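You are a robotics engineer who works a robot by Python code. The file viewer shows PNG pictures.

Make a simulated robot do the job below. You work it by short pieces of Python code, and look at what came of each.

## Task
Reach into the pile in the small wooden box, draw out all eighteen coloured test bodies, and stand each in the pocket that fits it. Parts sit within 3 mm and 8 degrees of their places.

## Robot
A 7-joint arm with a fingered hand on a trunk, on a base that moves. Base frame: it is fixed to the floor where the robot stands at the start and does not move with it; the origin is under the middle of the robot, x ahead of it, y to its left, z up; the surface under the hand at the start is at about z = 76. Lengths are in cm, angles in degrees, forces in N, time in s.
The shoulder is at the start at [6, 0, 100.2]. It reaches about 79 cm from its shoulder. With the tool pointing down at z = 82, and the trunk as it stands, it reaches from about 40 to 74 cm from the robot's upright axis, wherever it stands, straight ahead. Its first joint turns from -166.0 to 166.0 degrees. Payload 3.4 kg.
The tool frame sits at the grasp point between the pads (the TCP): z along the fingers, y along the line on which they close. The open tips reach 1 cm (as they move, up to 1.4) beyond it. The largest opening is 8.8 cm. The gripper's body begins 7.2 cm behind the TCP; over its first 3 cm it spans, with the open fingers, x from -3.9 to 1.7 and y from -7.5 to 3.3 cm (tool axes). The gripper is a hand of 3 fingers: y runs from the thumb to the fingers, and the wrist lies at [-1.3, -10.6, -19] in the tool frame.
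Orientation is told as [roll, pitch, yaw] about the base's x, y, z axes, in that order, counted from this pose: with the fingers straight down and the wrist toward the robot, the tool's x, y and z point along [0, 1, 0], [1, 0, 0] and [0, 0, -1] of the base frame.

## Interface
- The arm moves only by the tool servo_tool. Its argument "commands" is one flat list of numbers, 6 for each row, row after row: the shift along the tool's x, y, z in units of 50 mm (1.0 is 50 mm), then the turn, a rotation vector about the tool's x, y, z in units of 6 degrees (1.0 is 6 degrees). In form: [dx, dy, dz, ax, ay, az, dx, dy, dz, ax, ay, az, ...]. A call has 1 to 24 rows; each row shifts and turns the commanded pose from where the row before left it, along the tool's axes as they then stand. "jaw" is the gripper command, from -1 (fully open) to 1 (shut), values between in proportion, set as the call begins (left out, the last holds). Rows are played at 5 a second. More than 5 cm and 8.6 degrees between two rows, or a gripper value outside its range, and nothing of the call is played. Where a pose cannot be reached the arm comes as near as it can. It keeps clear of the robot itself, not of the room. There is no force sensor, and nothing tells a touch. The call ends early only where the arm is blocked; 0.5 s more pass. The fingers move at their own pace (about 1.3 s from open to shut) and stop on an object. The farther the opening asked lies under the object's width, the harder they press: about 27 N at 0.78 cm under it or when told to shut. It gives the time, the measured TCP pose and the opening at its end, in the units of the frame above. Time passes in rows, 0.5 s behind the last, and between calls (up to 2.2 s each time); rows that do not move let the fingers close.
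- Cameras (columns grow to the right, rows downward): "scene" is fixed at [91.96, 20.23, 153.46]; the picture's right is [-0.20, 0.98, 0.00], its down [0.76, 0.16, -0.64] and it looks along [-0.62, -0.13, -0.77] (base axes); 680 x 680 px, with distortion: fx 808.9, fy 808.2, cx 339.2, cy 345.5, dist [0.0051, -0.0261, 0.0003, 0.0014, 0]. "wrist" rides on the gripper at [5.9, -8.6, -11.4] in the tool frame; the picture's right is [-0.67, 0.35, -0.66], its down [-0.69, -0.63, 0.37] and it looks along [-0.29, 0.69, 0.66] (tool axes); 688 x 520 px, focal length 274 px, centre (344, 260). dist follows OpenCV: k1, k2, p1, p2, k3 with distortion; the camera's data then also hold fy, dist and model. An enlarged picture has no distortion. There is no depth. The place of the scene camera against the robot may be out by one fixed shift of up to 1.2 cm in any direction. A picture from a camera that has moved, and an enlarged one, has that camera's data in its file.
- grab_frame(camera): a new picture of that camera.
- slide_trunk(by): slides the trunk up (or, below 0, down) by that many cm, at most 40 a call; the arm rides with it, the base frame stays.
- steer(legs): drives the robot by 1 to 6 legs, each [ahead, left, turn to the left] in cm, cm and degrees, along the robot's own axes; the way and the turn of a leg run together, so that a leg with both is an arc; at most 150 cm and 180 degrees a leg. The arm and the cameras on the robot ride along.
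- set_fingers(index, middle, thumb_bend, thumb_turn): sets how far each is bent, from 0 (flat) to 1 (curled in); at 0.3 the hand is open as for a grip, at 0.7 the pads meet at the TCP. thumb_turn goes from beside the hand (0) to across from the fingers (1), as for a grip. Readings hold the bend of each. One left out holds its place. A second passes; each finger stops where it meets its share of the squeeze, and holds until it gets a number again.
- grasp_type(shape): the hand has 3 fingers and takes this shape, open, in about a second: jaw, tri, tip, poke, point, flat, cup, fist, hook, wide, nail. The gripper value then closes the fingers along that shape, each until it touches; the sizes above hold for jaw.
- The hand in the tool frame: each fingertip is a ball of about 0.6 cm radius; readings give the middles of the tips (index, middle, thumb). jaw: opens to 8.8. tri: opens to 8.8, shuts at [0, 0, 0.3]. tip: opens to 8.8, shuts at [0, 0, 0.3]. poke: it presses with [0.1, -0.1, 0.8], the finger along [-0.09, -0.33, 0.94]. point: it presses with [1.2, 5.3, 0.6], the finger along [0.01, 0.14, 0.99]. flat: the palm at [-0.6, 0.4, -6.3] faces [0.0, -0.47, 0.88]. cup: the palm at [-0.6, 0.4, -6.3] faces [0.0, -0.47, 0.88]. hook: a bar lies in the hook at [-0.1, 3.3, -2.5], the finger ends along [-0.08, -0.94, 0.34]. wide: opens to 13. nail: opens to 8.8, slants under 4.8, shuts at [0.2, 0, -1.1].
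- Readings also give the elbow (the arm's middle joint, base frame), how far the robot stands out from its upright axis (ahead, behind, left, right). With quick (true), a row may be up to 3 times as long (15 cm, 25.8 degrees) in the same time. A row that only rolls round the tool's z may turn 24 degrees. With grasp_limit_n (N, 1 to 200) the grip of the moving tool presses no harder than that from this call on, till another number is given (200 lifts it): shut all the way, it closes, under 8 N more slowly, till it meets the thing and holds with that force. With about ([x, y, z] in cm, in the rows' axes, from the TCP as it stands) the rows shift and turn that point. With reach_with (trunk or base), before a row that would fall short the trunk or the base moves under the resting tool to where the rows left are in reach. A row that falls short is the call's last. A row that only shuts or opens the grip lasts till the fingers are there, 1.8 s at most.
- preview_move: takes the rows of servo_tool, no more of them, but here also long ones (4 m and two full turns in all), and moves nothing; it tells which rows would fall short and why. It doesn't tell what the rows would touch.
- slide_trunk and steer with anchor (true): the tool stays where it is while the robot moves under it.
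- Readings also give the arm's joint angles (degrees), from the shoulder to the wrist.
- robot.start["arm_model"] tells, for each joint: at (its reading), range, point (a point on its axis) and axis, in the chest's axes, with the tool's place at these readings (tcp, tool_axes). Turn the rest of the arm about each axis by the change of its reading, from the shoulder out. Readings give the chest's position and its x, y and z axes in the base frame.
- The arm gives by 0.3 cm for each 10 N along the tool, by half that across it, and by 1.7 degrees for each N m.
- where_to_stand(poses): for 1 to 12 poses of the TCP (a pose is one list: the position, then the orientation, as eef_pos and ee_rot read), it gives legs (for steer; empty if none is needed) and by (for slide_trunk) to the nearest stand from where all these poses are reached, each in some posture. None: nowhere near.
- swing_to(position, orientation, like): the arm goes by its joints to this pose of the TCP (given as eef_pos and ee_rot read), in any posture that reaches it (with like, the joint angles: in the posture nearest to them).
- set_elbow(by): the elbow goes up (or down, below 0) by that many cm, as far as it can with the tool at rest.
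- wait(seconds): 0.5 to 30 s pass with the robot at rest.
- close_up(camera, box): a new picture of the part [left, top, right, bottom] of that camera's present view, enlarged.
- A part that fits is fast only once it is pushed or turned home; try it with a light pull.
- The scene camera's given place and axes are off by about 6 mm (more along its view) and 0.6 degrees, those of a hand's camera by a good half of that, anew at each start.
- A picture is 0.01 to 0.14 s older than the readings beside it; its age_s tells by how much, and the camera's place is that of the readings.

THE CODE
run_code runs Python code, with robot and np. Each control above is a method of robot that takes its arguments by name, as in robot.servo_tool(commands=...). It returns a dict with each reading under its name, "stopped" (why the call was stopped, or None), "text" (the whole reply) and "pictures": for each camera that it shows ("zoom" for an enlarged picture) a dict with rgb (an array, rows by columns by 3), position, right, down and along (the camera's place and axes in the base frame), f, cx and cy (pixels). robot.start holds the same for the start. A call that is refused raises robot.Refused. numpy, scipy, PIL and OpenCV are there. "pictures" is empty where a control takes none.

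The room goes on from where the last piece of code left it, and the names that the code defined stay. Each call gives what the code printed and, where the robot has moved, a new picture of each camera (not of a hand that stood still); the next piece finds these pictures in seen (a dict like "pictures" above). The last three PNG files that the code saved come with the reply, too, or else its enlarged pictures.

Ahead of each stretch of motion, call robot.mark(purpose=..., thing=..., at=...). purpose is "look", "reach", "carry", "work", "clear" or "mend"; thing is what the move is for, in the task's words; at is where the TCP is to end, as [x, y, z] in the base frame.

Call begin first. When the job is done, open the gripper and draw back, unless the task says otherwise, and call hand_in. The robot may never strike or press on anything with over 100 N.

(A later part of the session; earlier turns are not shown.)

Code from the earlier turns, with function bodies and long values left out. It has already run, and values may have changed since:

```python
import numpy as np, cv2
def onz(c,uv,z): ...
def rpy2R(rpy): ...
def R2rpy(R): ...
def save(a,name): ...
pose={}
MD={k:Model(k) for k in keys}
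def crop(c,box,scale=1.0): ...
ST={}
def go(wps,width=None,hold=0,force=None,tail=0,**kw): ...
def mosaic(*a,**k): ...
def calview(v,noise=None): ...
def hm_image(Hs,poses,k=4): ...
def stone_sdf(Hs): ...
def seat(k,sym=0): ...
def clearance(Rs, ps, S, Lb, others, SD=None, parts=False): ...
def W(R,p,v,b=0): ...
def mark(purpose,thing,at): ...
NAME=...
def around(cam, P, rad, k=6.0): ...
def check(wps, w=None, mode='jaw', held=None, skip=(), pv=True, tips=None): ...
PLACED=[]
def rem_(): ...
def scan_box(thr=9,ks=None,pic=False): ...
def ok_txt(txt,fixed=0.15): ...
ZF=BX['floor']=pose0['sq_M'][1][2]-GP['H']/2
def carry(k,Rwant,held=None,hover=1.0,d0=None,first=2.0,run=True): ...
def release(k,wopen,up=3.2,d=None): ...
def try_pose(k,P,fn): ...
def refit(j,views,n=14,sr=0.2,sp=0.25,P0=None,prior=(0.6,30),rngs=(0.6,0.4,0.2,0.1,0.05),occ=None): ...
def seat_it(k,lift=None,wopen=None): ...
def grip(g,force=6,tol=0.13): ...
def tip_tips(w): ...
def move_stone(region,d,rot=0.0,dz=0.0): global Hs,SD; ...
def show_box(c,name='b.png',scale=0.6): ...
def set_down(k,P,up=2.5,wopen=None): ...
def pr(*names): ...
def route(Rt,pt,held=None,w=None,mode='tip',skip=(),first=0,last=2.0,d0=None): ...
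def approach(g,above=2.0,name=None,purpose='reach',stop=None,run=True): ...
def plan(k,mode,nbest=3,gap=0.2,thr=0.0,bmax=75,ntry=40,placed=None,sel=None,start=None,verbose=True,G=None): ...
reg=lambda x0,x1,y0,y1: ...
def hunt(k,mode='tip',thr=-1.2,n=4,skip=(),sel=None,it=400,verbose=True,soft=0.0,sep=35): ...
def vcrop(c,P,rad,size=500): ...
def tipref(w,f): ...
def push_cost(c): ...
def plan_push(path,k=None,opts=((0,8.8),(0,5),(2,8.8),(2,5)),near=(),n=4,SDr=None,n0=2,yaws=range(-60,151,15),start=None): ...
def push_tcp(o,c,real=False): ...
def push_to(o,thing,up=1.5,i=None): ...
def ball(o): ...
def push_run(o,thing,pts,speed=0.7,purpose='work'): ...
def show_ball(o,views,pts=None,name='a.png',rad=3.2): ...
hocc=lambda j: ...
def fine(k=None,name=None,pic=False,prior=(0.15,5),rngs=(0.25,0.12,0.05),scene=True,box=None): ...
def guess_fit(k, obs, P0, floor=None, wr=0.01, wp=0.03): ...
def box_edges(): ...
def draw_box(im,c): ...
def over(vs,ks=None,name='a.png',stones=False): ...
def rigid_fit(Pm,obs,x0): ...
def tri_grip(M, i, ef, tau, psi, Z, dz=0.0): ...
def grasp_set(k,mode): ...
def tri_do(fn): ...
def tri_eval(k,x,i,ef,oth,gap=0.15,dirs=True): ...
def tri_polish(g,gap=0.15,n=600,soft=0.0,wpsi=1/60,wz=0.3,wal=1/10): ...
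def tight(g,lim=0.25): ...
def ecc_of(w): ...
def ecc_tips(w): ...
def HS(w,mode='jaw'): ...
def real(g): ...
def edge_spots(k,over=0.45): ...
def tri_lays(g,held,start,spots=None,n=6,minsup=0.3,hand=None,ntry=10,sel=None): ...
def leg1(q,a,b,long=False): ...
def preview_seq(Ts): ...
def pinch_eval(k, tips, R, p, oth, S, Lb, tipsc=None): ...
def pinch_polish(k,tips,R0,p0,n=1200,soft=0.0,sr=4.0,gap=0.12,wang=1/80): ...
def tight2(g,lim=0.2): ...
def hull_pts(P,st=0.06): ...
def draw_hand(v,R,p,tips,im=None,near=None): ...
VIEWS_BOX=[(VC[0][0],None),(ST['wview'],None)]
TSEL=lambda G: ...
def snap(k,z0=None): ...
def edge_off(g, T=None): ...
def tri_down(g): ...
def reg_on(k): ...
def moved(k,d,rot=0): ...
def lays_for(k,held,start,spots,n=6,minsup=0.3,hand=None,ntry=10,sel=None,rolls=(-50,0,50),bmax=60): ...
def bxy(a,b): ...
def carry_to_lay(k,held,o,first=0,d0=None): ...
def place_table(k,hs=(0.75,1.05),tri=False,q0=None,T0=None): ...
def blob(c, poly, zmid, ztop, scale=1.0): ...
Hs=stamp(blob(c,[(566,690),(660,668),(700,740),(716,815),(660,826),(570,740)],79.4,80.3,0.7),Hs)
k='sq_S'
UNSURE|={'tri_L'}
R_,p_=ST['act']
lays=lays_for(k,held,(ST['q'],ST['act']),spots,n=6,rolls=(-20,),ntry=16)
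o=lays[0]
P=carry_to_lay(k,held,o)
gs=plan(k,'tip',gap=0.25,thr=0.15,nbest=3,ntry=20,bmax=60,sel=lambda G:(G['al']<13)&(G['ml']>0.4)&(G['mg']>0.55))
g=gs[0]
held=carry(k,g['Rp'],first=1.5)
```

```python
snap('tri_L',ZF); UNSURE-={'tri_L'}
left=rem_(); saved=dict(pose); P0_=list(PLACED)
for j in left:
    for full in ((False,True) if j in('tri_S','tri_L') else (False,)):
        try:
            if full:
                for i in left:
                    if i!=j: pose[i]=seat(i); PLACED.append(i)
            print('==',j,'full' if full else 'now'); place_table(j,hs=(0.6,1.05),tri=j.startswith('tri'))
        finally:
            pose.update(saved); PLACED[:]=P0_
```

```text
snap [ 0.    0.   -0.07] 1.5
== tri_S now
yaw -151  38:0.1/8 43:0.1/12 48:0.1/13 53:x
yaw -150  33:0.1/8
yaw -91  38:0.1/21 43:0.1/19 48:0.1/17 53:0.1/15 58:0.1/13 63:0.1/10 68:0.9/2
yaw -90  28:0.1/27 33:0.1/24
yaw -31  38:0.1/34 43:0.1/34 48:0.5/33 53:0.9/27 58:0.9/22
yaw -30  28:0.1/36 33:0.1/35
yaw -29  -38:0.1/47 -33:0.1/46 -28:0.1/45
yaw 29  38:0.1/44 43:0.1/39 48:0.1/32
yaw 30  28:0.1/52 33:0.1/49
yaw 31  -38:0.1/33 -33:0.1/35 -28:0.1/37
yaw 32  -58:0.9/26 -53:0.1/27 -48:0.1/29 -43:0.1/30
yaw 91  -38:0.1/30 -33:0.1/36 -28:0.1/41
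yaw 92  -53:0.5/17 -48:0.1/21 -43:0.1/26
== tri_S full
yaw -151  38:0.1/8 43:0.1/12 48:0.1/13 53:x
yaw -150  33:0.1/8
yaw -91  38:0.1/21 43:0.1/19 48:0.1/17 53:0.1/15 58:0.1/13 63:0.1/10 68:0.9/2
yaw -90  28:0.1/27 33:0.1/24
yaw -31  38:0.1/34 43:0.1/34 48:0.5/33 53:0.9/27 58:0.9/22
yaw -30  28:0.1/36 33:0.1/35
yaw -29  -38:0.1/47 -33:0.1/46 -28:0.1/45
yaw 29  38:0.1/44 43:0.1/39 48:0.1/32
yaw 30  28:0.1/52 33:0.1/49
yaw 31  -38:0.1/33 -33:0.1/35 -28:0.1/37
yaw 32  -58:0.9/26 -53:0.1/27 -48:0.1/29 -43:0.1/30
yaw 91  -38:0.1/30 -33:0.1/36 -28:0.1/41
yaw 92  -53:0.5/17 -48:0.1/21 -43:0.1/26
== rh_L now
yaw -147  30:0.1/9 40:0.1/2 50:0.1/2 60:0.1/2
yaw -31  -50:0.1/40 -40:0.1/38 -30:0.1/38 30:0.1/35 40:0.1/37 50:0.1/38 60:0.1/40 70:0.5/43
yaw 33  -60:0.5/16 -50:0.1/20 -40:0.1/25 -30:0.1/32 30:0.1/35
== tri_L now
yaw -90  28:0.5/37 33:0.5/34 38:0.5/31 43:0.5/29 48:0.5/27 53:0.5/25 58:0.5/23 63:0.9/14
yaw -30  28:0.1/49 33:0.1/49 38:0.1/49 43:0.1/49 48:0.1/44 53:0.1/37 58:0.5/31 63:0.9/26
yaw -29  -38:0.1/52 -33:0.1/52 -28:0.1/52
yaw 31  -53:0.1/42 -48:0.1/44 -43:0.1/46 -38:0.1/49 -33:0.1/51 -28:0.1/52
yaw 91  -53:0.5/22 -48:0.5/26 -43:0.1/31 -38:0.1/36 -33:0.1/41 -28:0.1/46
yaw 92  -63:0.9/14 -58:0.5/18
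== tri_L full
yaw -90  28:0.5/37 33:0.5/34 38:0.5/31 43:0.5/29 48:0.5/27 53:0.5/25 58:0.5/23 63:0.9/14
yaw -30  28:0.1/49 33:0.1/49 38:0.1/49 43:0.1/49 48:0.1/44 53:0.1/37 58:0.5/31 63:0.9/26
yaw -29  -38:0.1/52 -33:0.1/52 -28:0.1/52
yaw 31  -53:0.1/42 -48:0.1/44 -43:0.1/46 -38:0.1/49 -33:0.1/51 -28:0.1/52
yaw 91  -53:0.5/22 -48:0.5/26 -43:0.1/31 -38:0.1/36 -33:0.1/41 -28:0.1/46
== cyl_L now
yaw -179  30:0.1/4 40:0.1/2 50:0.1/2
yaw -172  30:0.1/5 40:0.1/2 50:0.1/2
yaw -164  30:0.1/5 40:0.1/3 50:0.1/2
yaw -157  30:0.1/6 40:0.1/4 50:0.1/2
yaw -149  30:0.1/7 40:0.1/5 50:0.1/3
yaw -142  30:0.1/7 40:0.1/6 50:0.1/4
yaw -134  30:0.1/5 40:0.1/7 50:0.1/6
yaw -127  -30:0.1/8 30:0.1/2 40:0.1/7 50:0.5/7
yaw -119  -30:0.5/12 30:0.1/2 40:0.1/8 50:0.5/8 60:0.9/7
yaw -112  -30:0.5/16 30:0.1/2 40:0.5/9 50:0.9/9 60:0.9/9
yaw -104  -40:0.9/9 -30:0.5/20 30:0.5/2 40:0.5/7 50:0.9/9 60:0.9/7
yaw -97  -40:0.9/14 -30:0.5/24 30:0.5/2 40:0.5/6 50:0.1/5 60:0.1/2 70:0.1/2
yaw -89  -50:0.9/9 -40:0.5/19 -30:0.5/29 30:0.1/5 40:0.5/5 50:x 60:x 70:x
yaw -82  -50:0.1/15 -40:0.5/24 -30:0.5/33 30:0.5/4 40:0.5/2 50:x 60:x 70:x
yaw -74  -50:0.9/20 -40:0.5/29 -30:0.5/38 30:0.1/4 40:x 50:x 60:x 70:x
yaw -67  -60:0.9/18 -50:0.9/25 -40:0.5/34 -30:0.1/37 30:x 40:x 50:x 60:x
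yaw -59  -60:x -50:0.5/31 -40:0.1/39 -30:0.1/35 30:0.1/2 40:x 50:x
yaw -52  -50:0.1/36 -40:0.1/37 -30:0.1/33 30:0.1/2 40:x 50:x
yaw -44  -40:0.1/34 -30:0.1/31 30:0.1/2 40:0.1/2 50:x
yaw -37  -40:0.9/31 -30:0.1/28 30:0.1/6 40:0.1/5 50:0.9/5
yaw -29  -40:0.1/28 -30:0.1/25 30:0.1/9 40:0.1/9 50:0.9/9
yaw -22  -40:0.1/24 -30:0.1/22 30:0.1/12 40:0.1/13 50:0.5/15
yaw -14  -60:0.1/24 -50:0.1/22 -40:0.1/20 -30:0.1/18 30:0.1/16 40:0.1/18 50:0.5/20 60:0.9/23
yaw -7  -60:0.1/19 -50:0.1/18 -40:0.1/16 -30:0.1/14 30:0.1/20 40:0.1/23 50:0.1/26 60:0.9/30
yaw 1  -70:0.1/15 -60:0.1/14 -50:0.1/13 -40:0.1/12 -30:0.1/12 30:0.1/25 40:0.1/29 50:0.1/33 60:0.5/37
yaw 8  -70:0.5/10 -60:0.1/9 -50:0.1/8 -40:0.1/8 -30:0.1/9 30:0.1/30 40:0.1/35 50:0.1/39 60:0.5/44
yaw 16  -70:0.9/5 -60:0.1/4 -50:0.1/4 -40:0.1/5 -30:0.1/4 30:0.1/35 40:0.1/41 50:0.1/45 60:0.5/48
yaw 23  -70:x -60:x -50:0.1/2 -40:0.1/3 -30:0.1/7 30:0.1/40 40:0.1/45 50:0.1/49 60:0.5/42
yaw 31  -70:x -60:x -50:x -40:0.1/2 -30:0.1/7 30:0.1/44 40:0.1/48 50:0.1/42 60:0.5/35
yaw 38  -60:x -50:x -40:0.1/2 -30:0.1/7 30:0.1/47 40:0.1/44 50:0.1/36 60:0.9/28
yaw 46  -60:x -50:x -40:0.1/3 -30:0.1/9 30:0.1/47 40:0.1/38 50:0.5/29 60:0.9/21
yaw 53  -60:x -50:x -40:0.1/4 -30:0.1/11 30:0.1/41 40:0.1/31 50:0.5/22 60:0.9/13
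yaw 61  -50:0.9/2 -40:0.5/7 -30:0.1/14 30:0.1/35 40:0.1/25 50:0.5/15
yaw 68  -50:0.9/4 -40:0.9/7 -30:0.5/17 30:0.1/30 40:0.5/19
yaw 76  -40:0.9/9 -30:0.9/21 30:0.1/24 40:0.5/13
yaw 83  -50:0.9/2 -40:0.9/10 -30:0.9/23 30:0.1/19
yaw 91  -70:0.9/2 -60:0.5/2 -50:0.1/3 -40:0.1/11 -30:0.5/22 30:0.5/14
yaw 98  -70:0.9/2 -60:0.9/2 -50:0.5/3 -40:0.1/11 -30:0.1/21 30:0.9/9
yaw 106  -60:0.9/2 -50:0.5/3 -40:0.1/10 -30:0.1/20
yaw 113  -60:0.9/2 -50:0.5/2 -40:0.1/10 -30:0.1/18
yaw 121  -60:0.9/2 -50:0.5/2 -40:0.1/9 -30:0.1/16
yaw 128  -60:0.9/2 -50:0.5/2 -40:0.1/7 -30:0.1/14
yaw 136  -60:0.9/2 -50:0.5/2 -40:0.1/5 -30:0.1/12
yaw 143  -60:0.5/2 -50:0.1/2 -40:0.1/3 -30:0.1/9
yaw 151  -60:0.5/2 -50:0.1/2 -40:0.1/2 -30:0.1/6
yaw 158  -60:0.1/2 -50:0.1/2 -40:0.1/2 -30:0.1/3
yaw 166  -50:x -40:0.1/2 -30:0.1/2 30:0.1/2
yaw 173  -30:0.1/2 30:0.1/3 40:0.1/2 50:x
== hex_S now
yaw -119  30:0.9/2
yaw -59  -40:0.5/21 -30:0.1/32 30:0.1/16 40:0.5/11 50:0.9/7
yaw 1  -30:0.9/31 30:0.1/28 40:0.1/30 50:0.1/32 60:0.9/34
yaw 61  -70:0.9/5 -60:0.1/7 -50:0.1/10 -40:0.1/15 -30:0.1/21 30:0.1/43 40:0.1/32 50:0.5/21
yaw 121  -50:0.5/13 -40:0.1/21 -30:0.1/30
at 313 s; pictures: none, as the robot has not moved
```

```python
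k='tri_L'; Rb,pb=pose[k]; ax=Rb[:,2]*np.sign(-Rb[0,2]); print(ax,pb)
Hs=np.where(reg(57.5,60.0,16.3,19.4),np.minimum(Hs,ZF),Hs).astype(np.float32); SD=stone_sdf(Hs)
Hkeep=Hs.copy()
for d in ((-1.3,-0.5),(-2.0,-1.0),(-2.4,-1.4)):
    Hs=Hkeep.copy(); move_stone(reg(53.9,57.8,19.3,23),(d[0]+0.2,d[1]*0.3)); Hs=np.where(reg(58,62,20,25.5),np.minimum(Hs,80.2),Hs).astype(np.float32); SD=stone_sdf(Hs); print(d)
    try_pose(k,moved(k,d),lambda:(hunt(k,thr=-0.9,n=2,it=250,sel=lambda G:G['beta']>900),hunt(k,'ecc',thr=-0.9,n=1,it=250,sel=lambda G:G['beta']>900)))
Hs=Hkeep; SD=stone_sdf(Hs)
lat=np.cross([0,0,1.],ax); lat*=np.sign(lat[1]); apex=pb+[0,0,np.linalg.norm(MD[k].P[0])]
best=[]
for s in (0.8,1.0,1.2):
  for dep in (0.7,0.9):
    for roll in (-30,-20,-10,0):
      for pit in (-8,0,8):
        R=rpy2R([roll,pit,np.degrees(np.arctan2(lat[1],lat[0]))]); w=2*(dep*np.tan(np.radians(30))+0.52)-1.2; t=tip_tips(w); mid=apex+ax*s+[0,0,-dep+0.3]; p=mid-R@(t[0]+t[2])/2
        cl=clearance(np.array([R]*2),np.array([p,p+[0,0,1]]),*HS(round(w+0.5,1),'tip'),{},SD,parts=True).min(0); best.append((min(cl[0],0.5)+min(cl[2],0.3)-abs(pit)/50+dep*0.3-s*0.2,s,dep,roll,pit,cl,R,p,w))
best.sort(key=lambda b:-b[0])
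for b in best[:4]: print(b[1:5],b[5].round(2),round(b[8],2))
```

```text
[-0.91  0.4  -0.  ] [59.35 20.96 79.39]
(-1.3, -0.5)
tri_L pc -2.98 [0.33 2.32 0.25] al 2 mg 0.29 beta 999 [ 36.   0. -26.] [57.8 20.4 80.9]
tri_L pc -1.34 [0.37 2.7  0.02] al 14 mg 0.21 beta 999 [ 24.  -3. -35.] [58.1 20.6 80.1]
tri_L pc -3.25 [0.7  2.77 0.28] al 1 mg 0.33 beta 999 [ 33.  -0. -25.] [58.  20.3 80.9]
(-2.0, -1.0)
tri_L pc -3.25 [0.59 2.17 0.27] al 1 mg 0.33 beta 999 [ 33.  -0. -25.] [57.3 19.8 80.9]
tri_L pc -2.96 [0.33 2.78 0.24] al 1 mg 0.26 beta 999 [ 10.  -2. -25.] [57.3 19.9 81. ]
tri_L pc -3.25 [1.34 2.66 0.27] al 1 mg 0.33 beta 999 [ 33.  -0. -25.] [57.3 19.8 80.9]
(-2.4, -1.4)
tri_L pc -3.20 [0.44 2.11 0.25] al 1 mg 0.31 beta 999 [ 31.  -1. -24.] [56.9 19.4 80.9]
tri_L pc -3.06 [0.35 2.84 0.26] al 1 mg 0.27 beta 999 [ -2.  -0. -23.] [56.9 19.6 81. ]
tri_L pc -3.25 [0.95 2.44 0.27] al 1 mg 0.33 beta 999 [ 33.  -0. -25.] [56.9 19.4 80.9]
(1.0, 0.7, 0, -8) [0.81 9.   0.07] 0.65
(1.0, 0.7, -20, 0) [ 1.59  9.   -0.09] 0.65
(1.2, 0.7, -20, -8) [1.28 9.   0.1 ] 0.65
(1.0, 0.7, -10, -8) [1.29 9.   0.06] 0.65
at 313 s; pictures: none, as the robot has not moved
```

```python
s_,dep=1.15,0.8; Rr=rpy2R([-14,-4,np.degrees(np.arctan2(lat[1],lat[0]))]); wr=2*(dep*np.tan(np.radians(30))+0.52)-1.2
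def ridge_p(k):
    Rb,pb=pose[k]; a=Rb[:,2]*np.sign(Rb[:,2]@ax); t=tip_tips(wr); return pb+[0,0,np.linalg.norm(MD[k].P[0])]+a*s_+[0,0,-dep+0.3]-Rr@(t[0]+t[2])/2
pr_=ridge_p(k); print(R2rpy(Rr).round(),pr_.round(2),wr)
release('sq_S',2.5,up=3.2)
wps=route(Rr,pr_+[0,0,2.2],w=1.2,mode='tip',last=1.5); assert ok_txt(check(wps,w=1.2,mode='tip'),0.1)
mark('reach',NAME[k],pr_); go(wps,width=1.2)
c=fine(k); snap(k,ZF); VIEWS_BOX.append((c,None))
VV=[vcrop(c,[59,20,79.8],5,700),vcrop(c,[53,15,79.8],5,700)]
for v in VV: v['rgb']=np.clip(v['rgb']*1.3,0,255).astype(np.uint8)
over(VV,stones=True)
```

```text
[-14.  -4.  66.] [58.25 21.43 81.37] 0.7637604307034012
rows 3 hand: fixed 0.41@0% bodies 0.68@0% stones 5.50@0% | ik 0.01 arm 4.1 q [54, 50, 55, 104, 27, 21, -148]
5 rows t 315.1  at [57.48  3.99 83.81] [-40.3, -0.1, 90.9] w 2.43 | act-cmd [ 0.16  0.18 -0.09] [-0.31  0.07 -0.06] q [54, 50, 55, 104, 26, 21, -147] chest 100.28
path height 89.5 room 1.65
rows 8 hand: fixed 1.52@98% bodies 1.46@98% stones 1.94@98% | ik 0.01 arm 3.9 q [3, 42, 24, 89, 32, 19, -88] | every row is in reach
8 rows t 317.2  at [57.84 21.38 83.23] [-14.1, -4.0, 66.3] w 1.1 | act-cmd [-0.25  0.13 -0.42] [-0.29 -0.03  0.03] q [6, 43, 28, 90, 26, 18, -84] chest 100.28
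cam {'n': 151, 'inl': 0.99, 'rot': array([0.04, 0.04, 0.16]), 'sh': array([0.03, 0.07, 0.05])}
tri_L moved [-0.02  0.06  0.02] [0.8 1.  2.8] {'inl': [0.62, 0.41], 'med': 0.0069}
snap [ 0.    0.   -0.02] 1.3
at 317 s; pictures: scene, wrist, a.png
```

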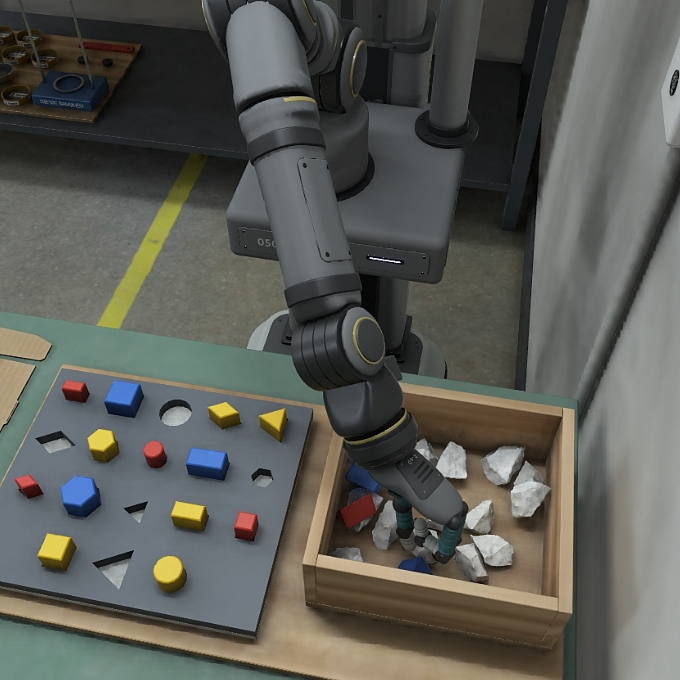

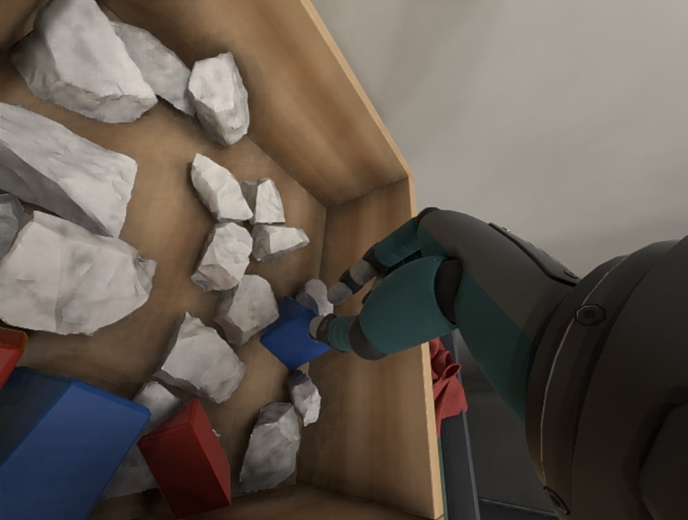

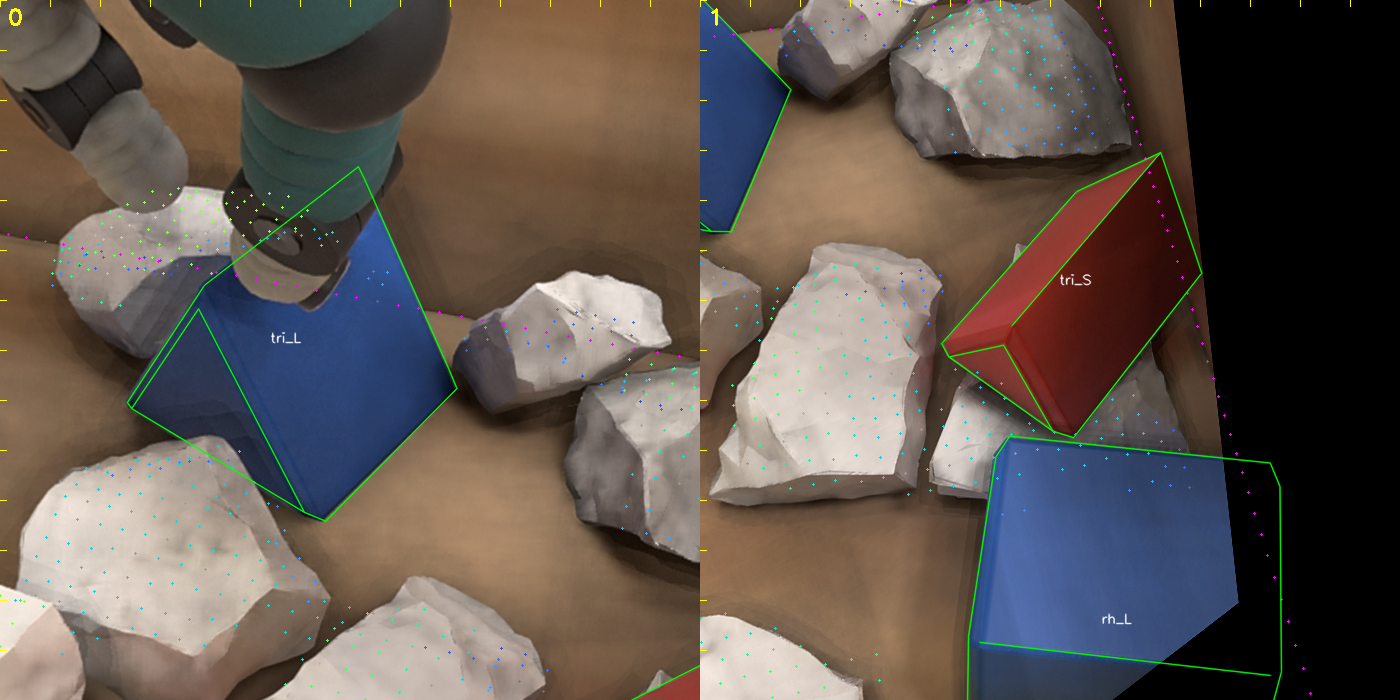

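```python
import time
pr('ridge_p','go','W','mark','refit','hocc','moved','snap')
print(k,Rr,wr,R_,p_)
```

```text
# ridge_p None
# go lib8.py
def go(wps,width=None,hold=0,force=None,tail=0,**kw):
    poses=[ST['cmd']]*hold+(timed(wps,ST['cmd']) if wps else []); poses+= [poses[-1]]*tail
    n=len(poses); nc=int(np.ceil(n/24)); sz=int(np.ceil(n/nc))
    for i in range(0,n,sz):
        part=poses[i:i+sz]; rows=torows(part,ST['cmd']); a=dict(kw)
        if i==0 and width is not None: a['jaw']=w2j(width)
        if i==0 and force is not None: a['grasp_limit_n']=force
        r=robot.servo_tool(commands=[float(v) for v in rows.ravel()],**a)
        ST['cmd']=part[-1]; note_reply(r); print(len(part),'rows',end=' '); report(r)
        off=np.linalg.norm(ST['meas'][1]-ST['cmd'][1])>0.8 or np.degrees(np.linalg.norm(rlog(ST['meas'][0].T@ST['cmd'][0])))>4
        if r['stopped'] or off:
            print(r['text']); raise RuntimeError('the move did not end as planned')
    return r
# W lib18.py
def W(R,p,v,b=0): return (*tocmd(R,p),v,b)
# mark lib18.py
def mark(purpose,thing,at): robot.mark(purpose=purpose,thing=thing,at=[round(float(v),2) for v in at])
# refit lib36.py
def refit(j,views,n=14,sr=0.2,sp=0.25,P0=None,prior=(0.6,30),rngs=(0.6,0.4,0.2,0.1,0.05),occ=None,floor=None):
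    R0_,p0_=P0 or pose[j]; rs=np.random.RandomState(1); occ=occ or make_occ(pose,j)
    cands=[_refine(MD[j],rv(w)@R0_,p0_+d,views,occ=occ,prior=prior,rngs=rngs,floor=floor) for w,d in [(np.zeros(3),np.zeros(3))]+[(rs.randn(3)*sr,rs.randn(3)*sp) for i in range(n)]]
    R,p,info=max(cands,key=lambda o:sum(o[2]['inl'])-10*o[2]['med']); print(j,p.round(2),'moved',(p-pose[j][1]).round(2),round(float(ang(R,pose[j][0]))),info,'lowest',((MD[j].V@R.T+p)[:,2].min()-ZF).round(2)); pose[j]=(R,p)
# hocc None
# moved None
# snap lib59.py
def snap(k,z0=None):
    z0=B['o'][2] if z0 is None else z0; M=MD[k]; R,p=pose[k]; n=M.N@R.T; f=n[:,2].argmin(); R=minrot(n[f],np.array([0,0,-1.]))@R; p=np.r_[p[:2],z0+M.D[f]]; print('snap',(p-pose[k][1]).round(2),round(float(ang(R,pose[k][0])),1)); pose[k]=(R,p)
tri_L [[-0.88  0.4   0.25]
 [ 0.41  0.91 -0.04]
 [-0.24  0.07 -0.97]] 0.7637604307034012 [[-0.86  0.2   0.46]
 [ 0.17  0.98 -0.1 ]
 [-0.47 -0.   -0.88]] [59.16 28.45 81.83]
at 317 s; pictures: none, as the robot has not moved
```

```python
print(ridge_p('tri_L'), ST['cmd'], ST['meas'])
pr('hunt','polish','tight','fine','route','approach','grip','test_lift')
```

```text
[58.21 21.44 81.37] (array([[-0.88,  0.4 ,  0.25],
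       [ 0.41,  0.91, -0.03],
       [-0.24,  0.08, -0.97]]), array([58.09, 21.25, 83.65])) (array([[-0.88,  0.4 ,  0.25],
       [ 0.41,  0.91, -0.04],
       [-0.24,  0.07, -0.97]]), array([57.84, 21.35, 83.4 ]))
# hunt lib50.py
# polish lib38.py
# tight lib54.py
# fine lib52.py
# route lib48.py
# approach lib48.py
# grip lib39.py
# test_lift lib35.py
at 317 s; pictures: none, as the robot has not moved
```

```python
pr('show_box','scan_box','tri_pts','over','vcrop','move_stone','reg','stamp','hm_image')
print(R2rpy(Rr), dep, s_, ax)
for j in rem_(): print(j,pose[j][1].round(2),pose[j][0][:,2].round(2))
```

```text
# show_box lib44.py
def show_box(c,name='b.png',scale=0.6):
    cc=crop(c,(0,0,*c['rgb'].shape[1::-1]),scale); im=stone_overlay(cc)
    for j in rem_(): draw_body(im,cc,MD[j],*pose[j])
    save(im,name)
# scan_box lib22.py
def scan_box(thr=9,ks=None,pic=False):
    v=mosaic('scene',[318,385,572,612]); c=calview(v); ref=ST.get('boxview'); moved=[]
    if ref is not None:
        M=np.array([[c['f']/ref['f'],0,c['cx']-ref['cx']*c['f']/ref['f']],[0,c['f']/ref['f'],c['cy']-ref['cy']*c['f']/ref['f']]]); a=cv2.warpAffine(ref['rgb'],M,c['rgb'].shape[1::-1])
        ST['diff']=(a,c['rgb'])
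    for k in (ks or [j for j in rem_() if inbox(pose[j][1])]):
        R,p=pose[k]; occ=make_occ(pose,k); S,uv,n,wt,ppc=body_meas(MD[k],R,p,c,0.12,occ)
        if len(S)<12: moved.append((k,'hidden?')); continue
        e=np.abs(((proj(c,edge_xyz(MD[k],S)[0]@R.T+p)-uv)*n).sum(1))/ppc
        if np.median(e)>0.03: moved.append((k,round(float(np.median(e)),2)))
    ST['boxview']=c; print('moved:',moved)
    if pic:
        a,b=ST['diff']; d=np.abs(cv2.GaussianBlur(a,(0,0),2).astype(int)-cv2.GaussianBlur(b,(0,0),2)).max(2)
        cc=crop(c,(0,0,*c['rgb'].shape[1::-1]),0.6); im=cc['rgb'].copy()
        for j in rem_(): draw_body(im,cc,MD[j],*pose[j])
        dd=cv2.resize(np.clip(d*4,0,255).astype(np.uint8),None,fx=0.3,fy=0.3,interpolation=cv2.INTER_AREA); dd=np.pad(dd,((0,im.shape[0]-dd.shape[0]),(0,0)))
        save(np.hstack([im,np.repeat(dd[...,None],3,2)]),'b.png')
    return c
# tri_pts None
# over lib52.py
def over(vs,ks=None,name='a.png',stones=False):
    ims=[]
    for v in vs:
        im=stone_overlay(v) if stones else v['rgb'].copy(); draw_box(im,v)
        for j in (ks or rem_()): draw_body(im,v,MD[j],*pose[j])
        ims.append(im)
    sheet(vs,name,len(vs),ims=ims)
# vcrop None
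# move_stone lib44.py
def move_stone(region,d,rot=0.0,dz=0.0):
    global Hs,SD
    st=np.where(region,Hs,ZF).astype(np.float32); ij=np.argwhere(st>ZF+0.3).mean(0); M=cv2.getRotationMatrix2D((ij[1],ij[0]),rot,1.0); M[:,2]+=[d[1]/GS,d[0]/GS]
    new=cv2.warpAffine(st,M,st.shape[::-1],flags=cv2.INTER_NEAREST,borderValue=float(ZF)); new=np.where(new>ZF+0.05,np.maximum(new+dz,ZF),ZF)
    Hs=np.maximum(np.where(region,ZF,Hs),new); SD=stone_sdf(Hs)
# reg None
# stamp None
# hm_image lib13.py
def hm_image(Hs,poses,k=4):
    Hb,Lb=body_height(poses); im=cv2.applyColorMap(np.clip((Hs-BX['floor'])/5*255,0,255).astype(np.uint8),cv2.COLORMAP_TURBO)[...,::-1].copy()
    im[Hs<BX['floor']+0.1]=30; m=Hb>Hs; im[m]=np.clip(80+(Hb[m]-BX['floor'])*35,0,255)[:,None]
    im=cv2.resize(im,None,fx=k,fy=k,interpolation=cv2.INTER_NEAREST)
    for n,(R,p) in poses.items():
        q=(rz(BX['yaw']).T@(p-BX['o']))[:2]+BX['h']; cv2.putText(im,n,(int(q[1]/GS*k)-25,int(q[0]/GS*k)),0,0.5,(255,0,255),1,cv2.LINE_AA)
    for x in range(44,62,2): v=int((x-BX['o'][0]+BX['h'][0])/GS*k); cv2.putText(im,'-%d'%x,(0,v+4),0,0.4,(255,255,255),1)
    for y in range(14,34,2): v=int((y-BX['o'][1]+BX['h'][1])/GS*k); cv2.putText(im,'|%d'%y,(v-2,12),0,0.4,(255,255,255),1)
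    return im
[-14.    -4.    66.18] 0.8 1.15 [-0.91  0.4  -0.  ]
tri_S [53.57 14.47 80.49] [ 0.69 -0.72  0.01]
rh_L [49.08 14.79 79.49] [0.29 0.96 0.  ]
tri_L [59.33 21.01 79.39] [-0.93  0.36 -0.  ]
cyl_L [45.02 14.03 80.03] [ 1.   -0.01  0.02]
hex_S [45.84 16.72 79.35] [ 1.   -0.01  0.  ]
at 317 s; pictures: none, as the robot has not moved
```

```python
cs=calview(mosaic('scene',[318,385,572,612]))
show_box(cs,'b.png',0.7)
save(crop(cs,(0,0,*cs['rgb'].shape[1::-1]),0.7)['rgb'],'c.png')
save(hm_image(Hs,{j:pose[j] for j in rem_()}),'a.png')
```

```text
at 317 s; pictures: b.png, c.png, a.png
```

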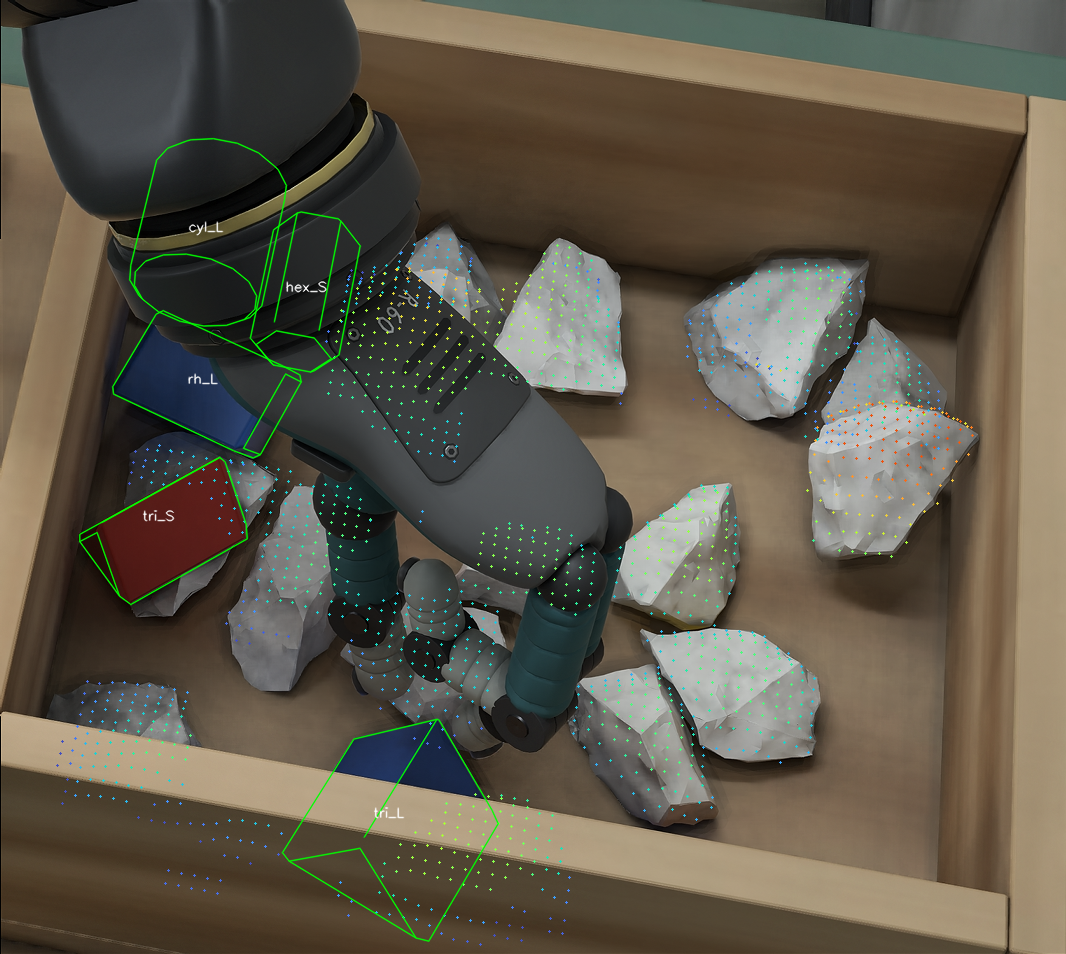

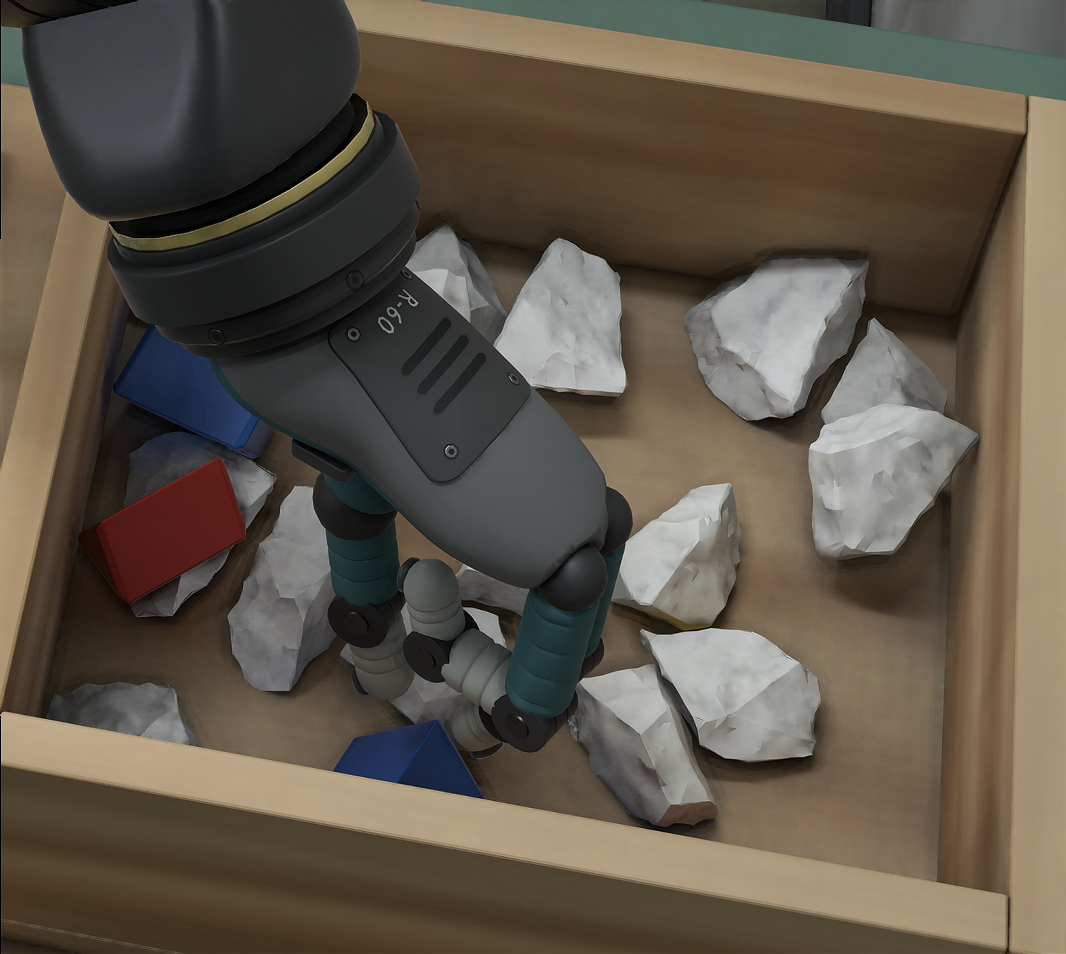

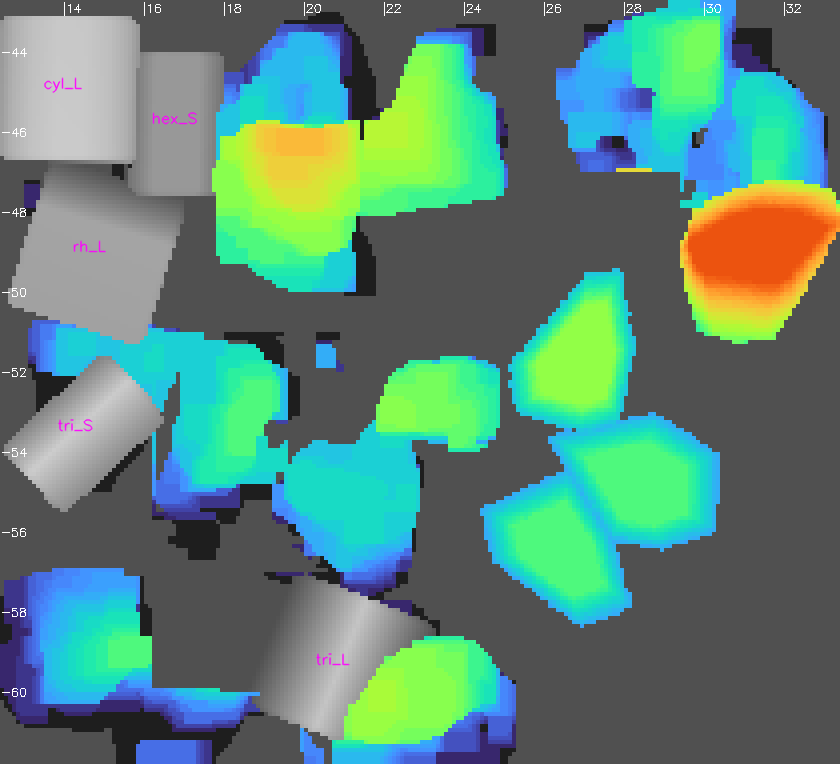

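```python
k='tri_L'; pr_=ridge_p(k)
oth={j:pose[j] for j in pose if j!=k}
print(clearance(Rr[None],pr_[None],*HS(1.1,'tip'),oth,SD,parts=True)[0].round(2))
go([W(Rr,pr_+[0,0,0.8],1.5,0.5),W(Rr,pr_,0.7)])
c=fine(None); print(ST['act'][1].round(2),pr_.round(2))
r=go([],hold=1,width=0.0,force=4); print(r['width'],r['fingertips'])
c=fine(None); R_,p_=ST['act']
cs=calview(around('scene',pose[k][1],4.0))
over([vcrop(c,pose[k][1],4.0,600),vcrop(cs,pose[k][1],4.0,600)],[k])
```

```text
[ 1.56  2.63 -0.11]
2 rows t 318.0  at [58.54 21.37 81.47] [-14.0, -4.2, 65.9] w 1.1 | act-cmd [ 0.11  0.14 -0.27] [-0.24 -0.13 -0.2 ] q [6, 46, 28, 88, 26, 16, -84] chest 100.28
cam {'n': 197, 'inl': 0.94, 'rot': array([-0.13,  0.  ,  0.07]), 'sh': array([-0.17,  0.09, -0.07])}
[58.37 21.45 81.4 ] [58.21 21.44 81.37]
1 rows t 319.6  at [58.51 21.34 81.49] [-14.0, -4.2, 65.9] w 0.3 | act-cmd [ 0.08  0.1  -0.25] [-0.23 -0.15 -0.18] q [6, 46, 28, 88, 26, 16, -84] chest 100.28
0.3 [[0.05, 0.75, 0.46], [-0.66, -0.25, -4.48], [0.0, -0.87, 0.32]]
cam {'n': 199, 'inl': 0.91, 'rot': array([-0.36,  0.06, -0.04]), 'sh': array([-0.15,  0.08, -0.14])}
at 320 s; pictures: scene, wrist, a.png
```

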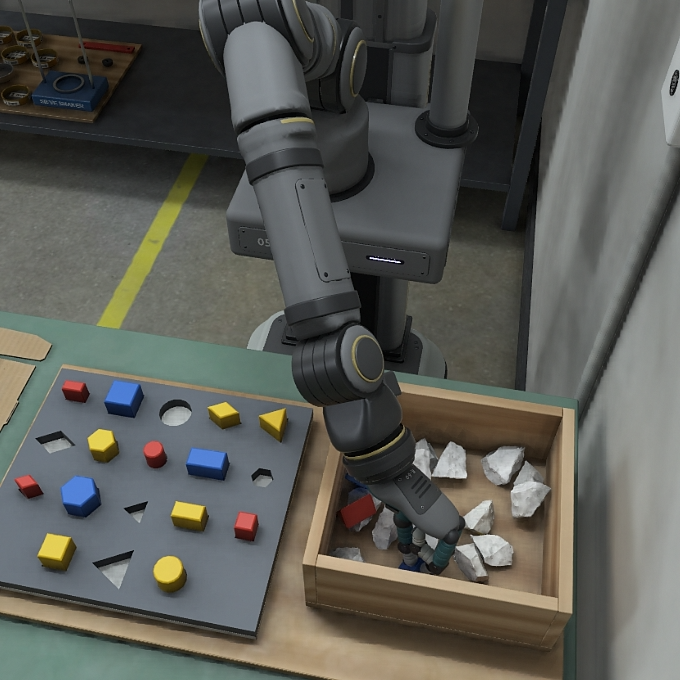

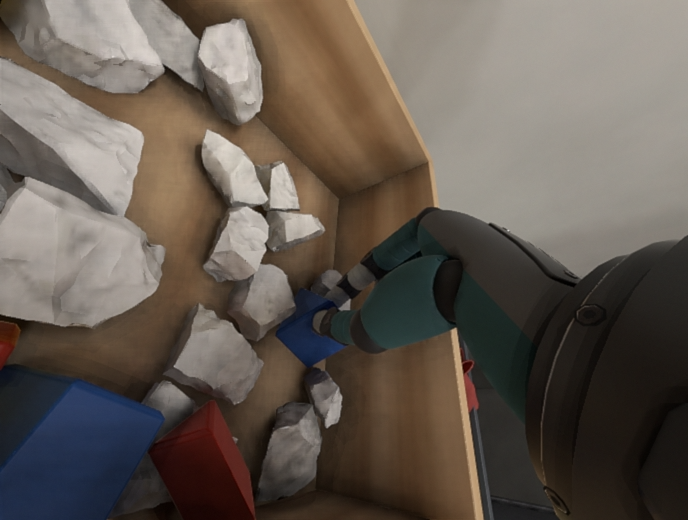

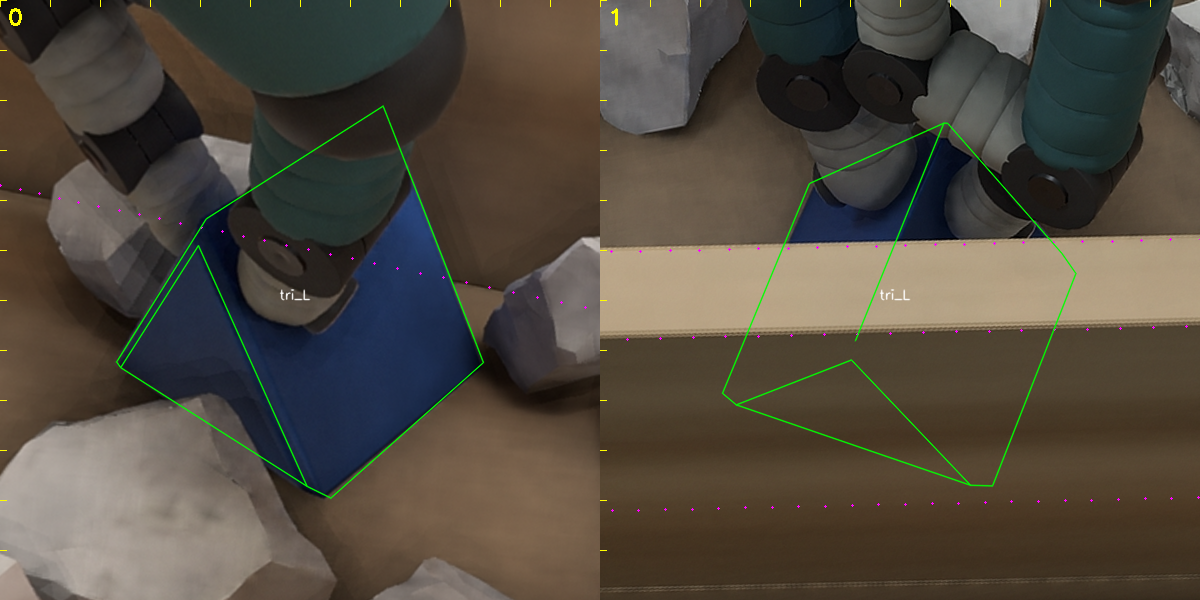

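```python
R_,p_=ST['act']; p0_drag=p_.copy(); d=np.array([-1.85,-0.5,-0.05])
mark('work',NAME[k],p_+d)
r=go([W(R_,p_+d,0.5)]); print(r['width'],r['fingertips'])
UNSURE=set(UNSURE)|{k} if not isinstance(UNSURE,set) else UNSURE
c=fine(None); R_,p_=ST['act']; print((p_-p0_drag).round(2))
cs=calview(around('scene',pose[k][1]+d,4.5))
old=pose[k]
refit(k,[c,cs],P0=moved(k,d[:2]),floor=ZF,occ=hocc(k))
over([vcrop(c,pose[k][1],4.5,600),vcrop(cs,pose[k][1],4.5,600)],[k])
```

```text
4 rows t 320.9  at [56.65 20.94 81.4 ] [-14.0, -4.2, 65.9] w 0.3 | act-cmd [ 0.07  0.21 -0.29] [-0.14 -0.15 -0.17] q [9, 44, 31, 94, 26, 14, -86] chest 100.28
0.3 [[0.14, 0.93, 0.41], [-0.66, -0.25, -4.48], [-0.03, -0.78, 0.28]]
cam {'n': 199, 'inl': 0.97, 'rot': array([0.1 , 0.05, 0.06]), 'sh': array([ 0.01, -0.06,  0.08])}
[-1.7  -0.53  0.11]
tri_L [57.69 20.53 79.43] moved [-1.64 -0.48  0.04] 2 {'inl': [0.56, 0.36], 'med': 0.0065} lowest 0.0
at 321 s; pictures: scene, wrist, a.png
```

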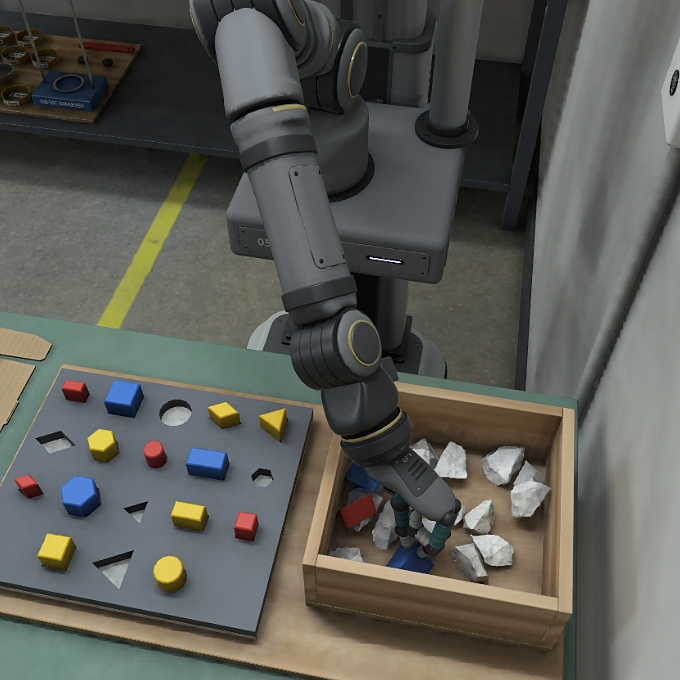

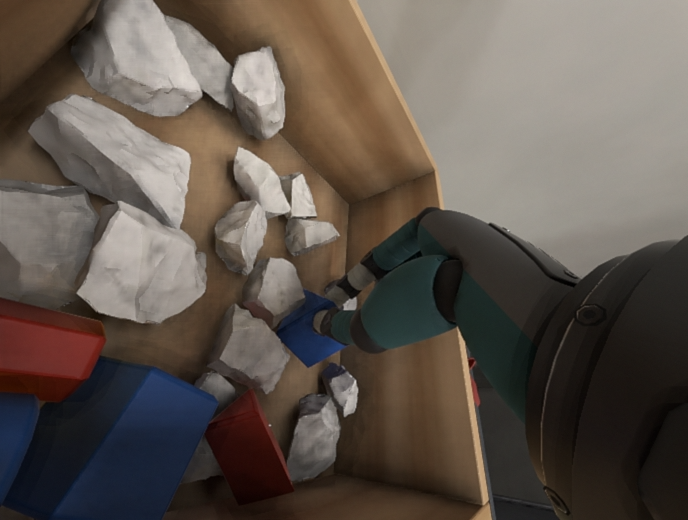

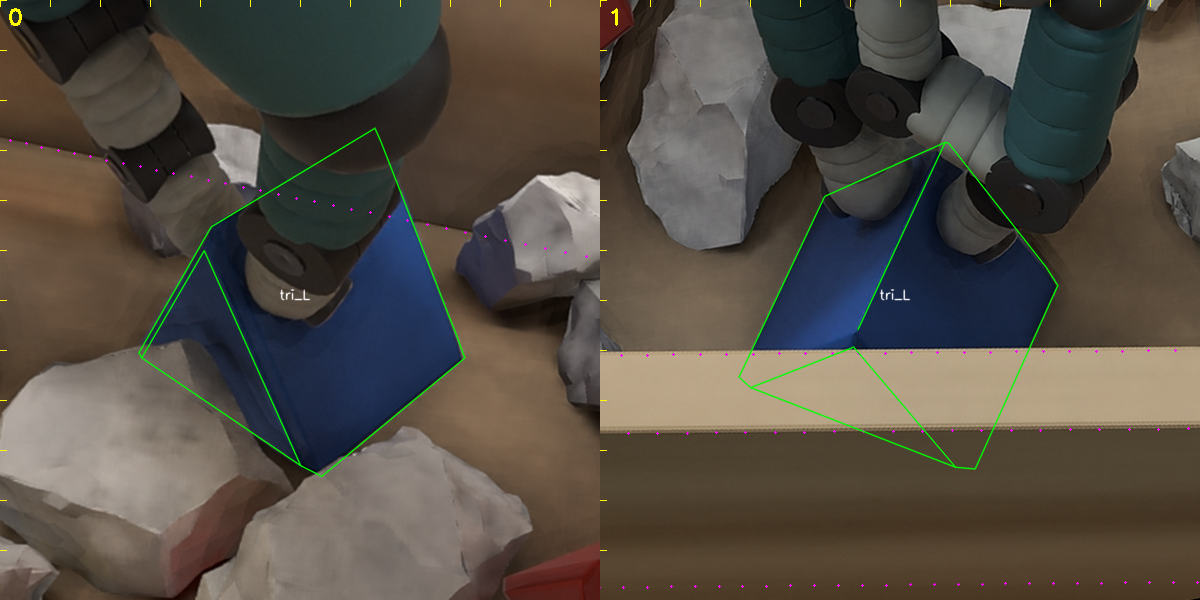

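```python
snap(k,ZF)
pr('blob','hull_pts')
cw=c
cs=calview(mosaic('scene',[318,385,572,612]))
over([vcrop(cw,np.array([55,21,79.5]),7,700),vcrop(cs,np.array([55,21,79.5]),7,700)],[k],stones=True)
```

```text
snap [ 0.    0.   -0.04] 0.8
# blob lib61.py
# hull_pts lib58.py
at 321 s; pictures: a.png
```

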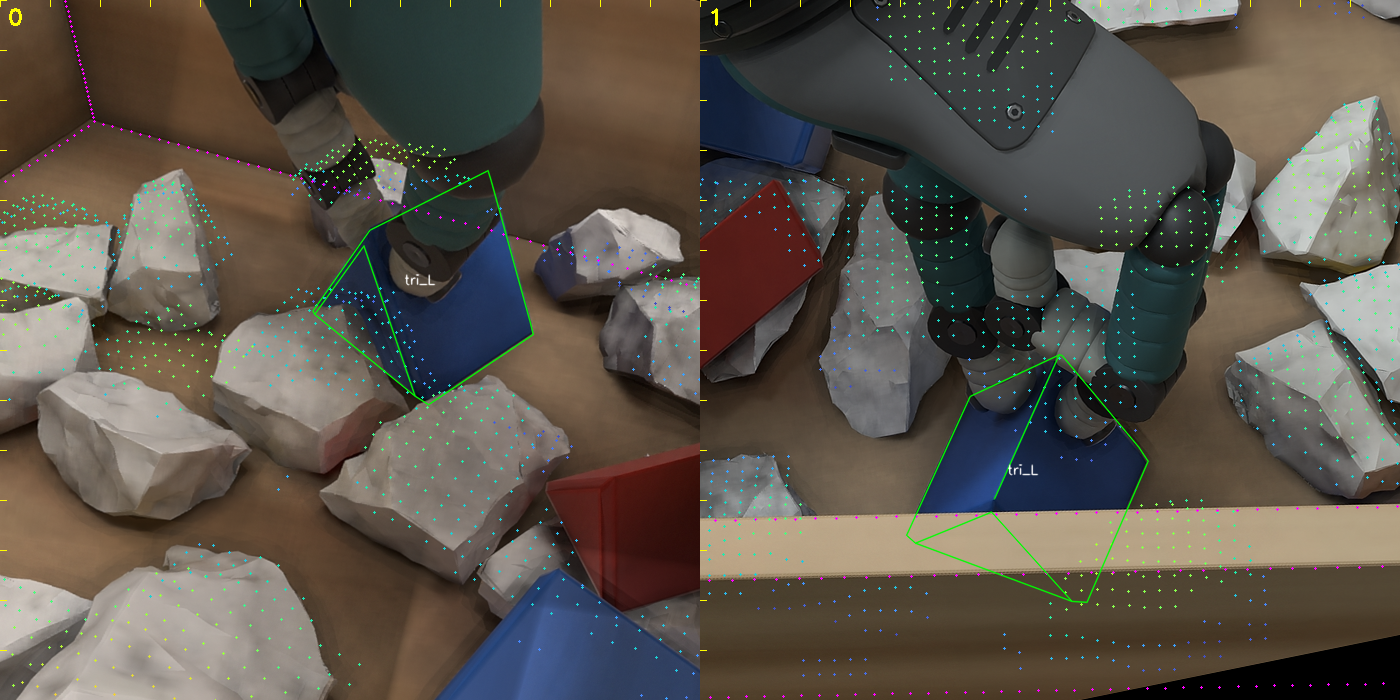

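```python
v0=vcrop(cw,np.array([55,21,79.5]),7,700); v1=vcrop(cs,np.array([55,21,79.5]),7,700)
pK=[(213,380),(220,345),(240,320),(275,303),(330,310),(355,335),(380,385),(402,410),(375,440),(325,472),(280,455),(215,420)]
pJ=[(38,390),(70,375),(110,372),(180,390),(215,415),(248,450),(232,485),(170,520),(100,513),(55,465),(38,425)]
print(np.array([onz(v0,np.array(u,float),79.1) for u in pK]).round(1)[:,:2].tolist())
print(np.array([onz(v0,np.array(u,float),79.5) for u in pJ]).round(1)[:,:2].tolist())
Hs_b=Hs.copy()
# provisional
rK=reg(53.6,57.7,19.3,22.95); rJ=reg(51.3,54.1,21.6,25.0)&~reg(53.6,58,19,22.95)
move_stone(rJ,(-1.0,0.0)); move_stone(rK,(-1.45,-0.2))
rP=reg(58.2,62,20.6,25.4); Hs=np.where(rP,np.minimum(Hs,80.3),Hs); Hs=np.where(reg(57,62,19.5,22.0)&rP,ZF,Hs).astype(np.float32); SD=stone_sdf(Hs)
over([v0,v1],[k],stones=True)
out=hunt(k,sel=lambda G:G['beta']>900,n=5)
```

```text
[[53.3, 23.2], [54.3, 23.7], [55.1, 23.7], [55.9, 23.3], [56.3, 22.1], [55.8, 21.3], [54.7, 20.2], [54.3, 19.5], [53.4, 19.7], [52.4, 20.1], [52.3, 21.0], [52.5, 22.6]]
[[51.3, 25.8], [51.9, 25.5], [52.3, 24.9], [52.5, 23.4], [52.3, 22.4], [51.9, 21.4], [51.1, 21.3], [50.1, 21.8], [49.7, 22.9], [50.1, 24.2], [50.6, 25.1]]
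tri_L pc -3.17 [0.3  2.78 0.25] al 3 mg 0.33 beta 999 [ 29.   1. -24.] [57.5 20.4 80.8]
tri_L pc -2.67 [0.44 2.73 0.24] al 7 mg 0.20 beta 999 [ 22.  -3. -28.] [57.6 20.5 80.8]
at 321 s; pictures: a.png
```

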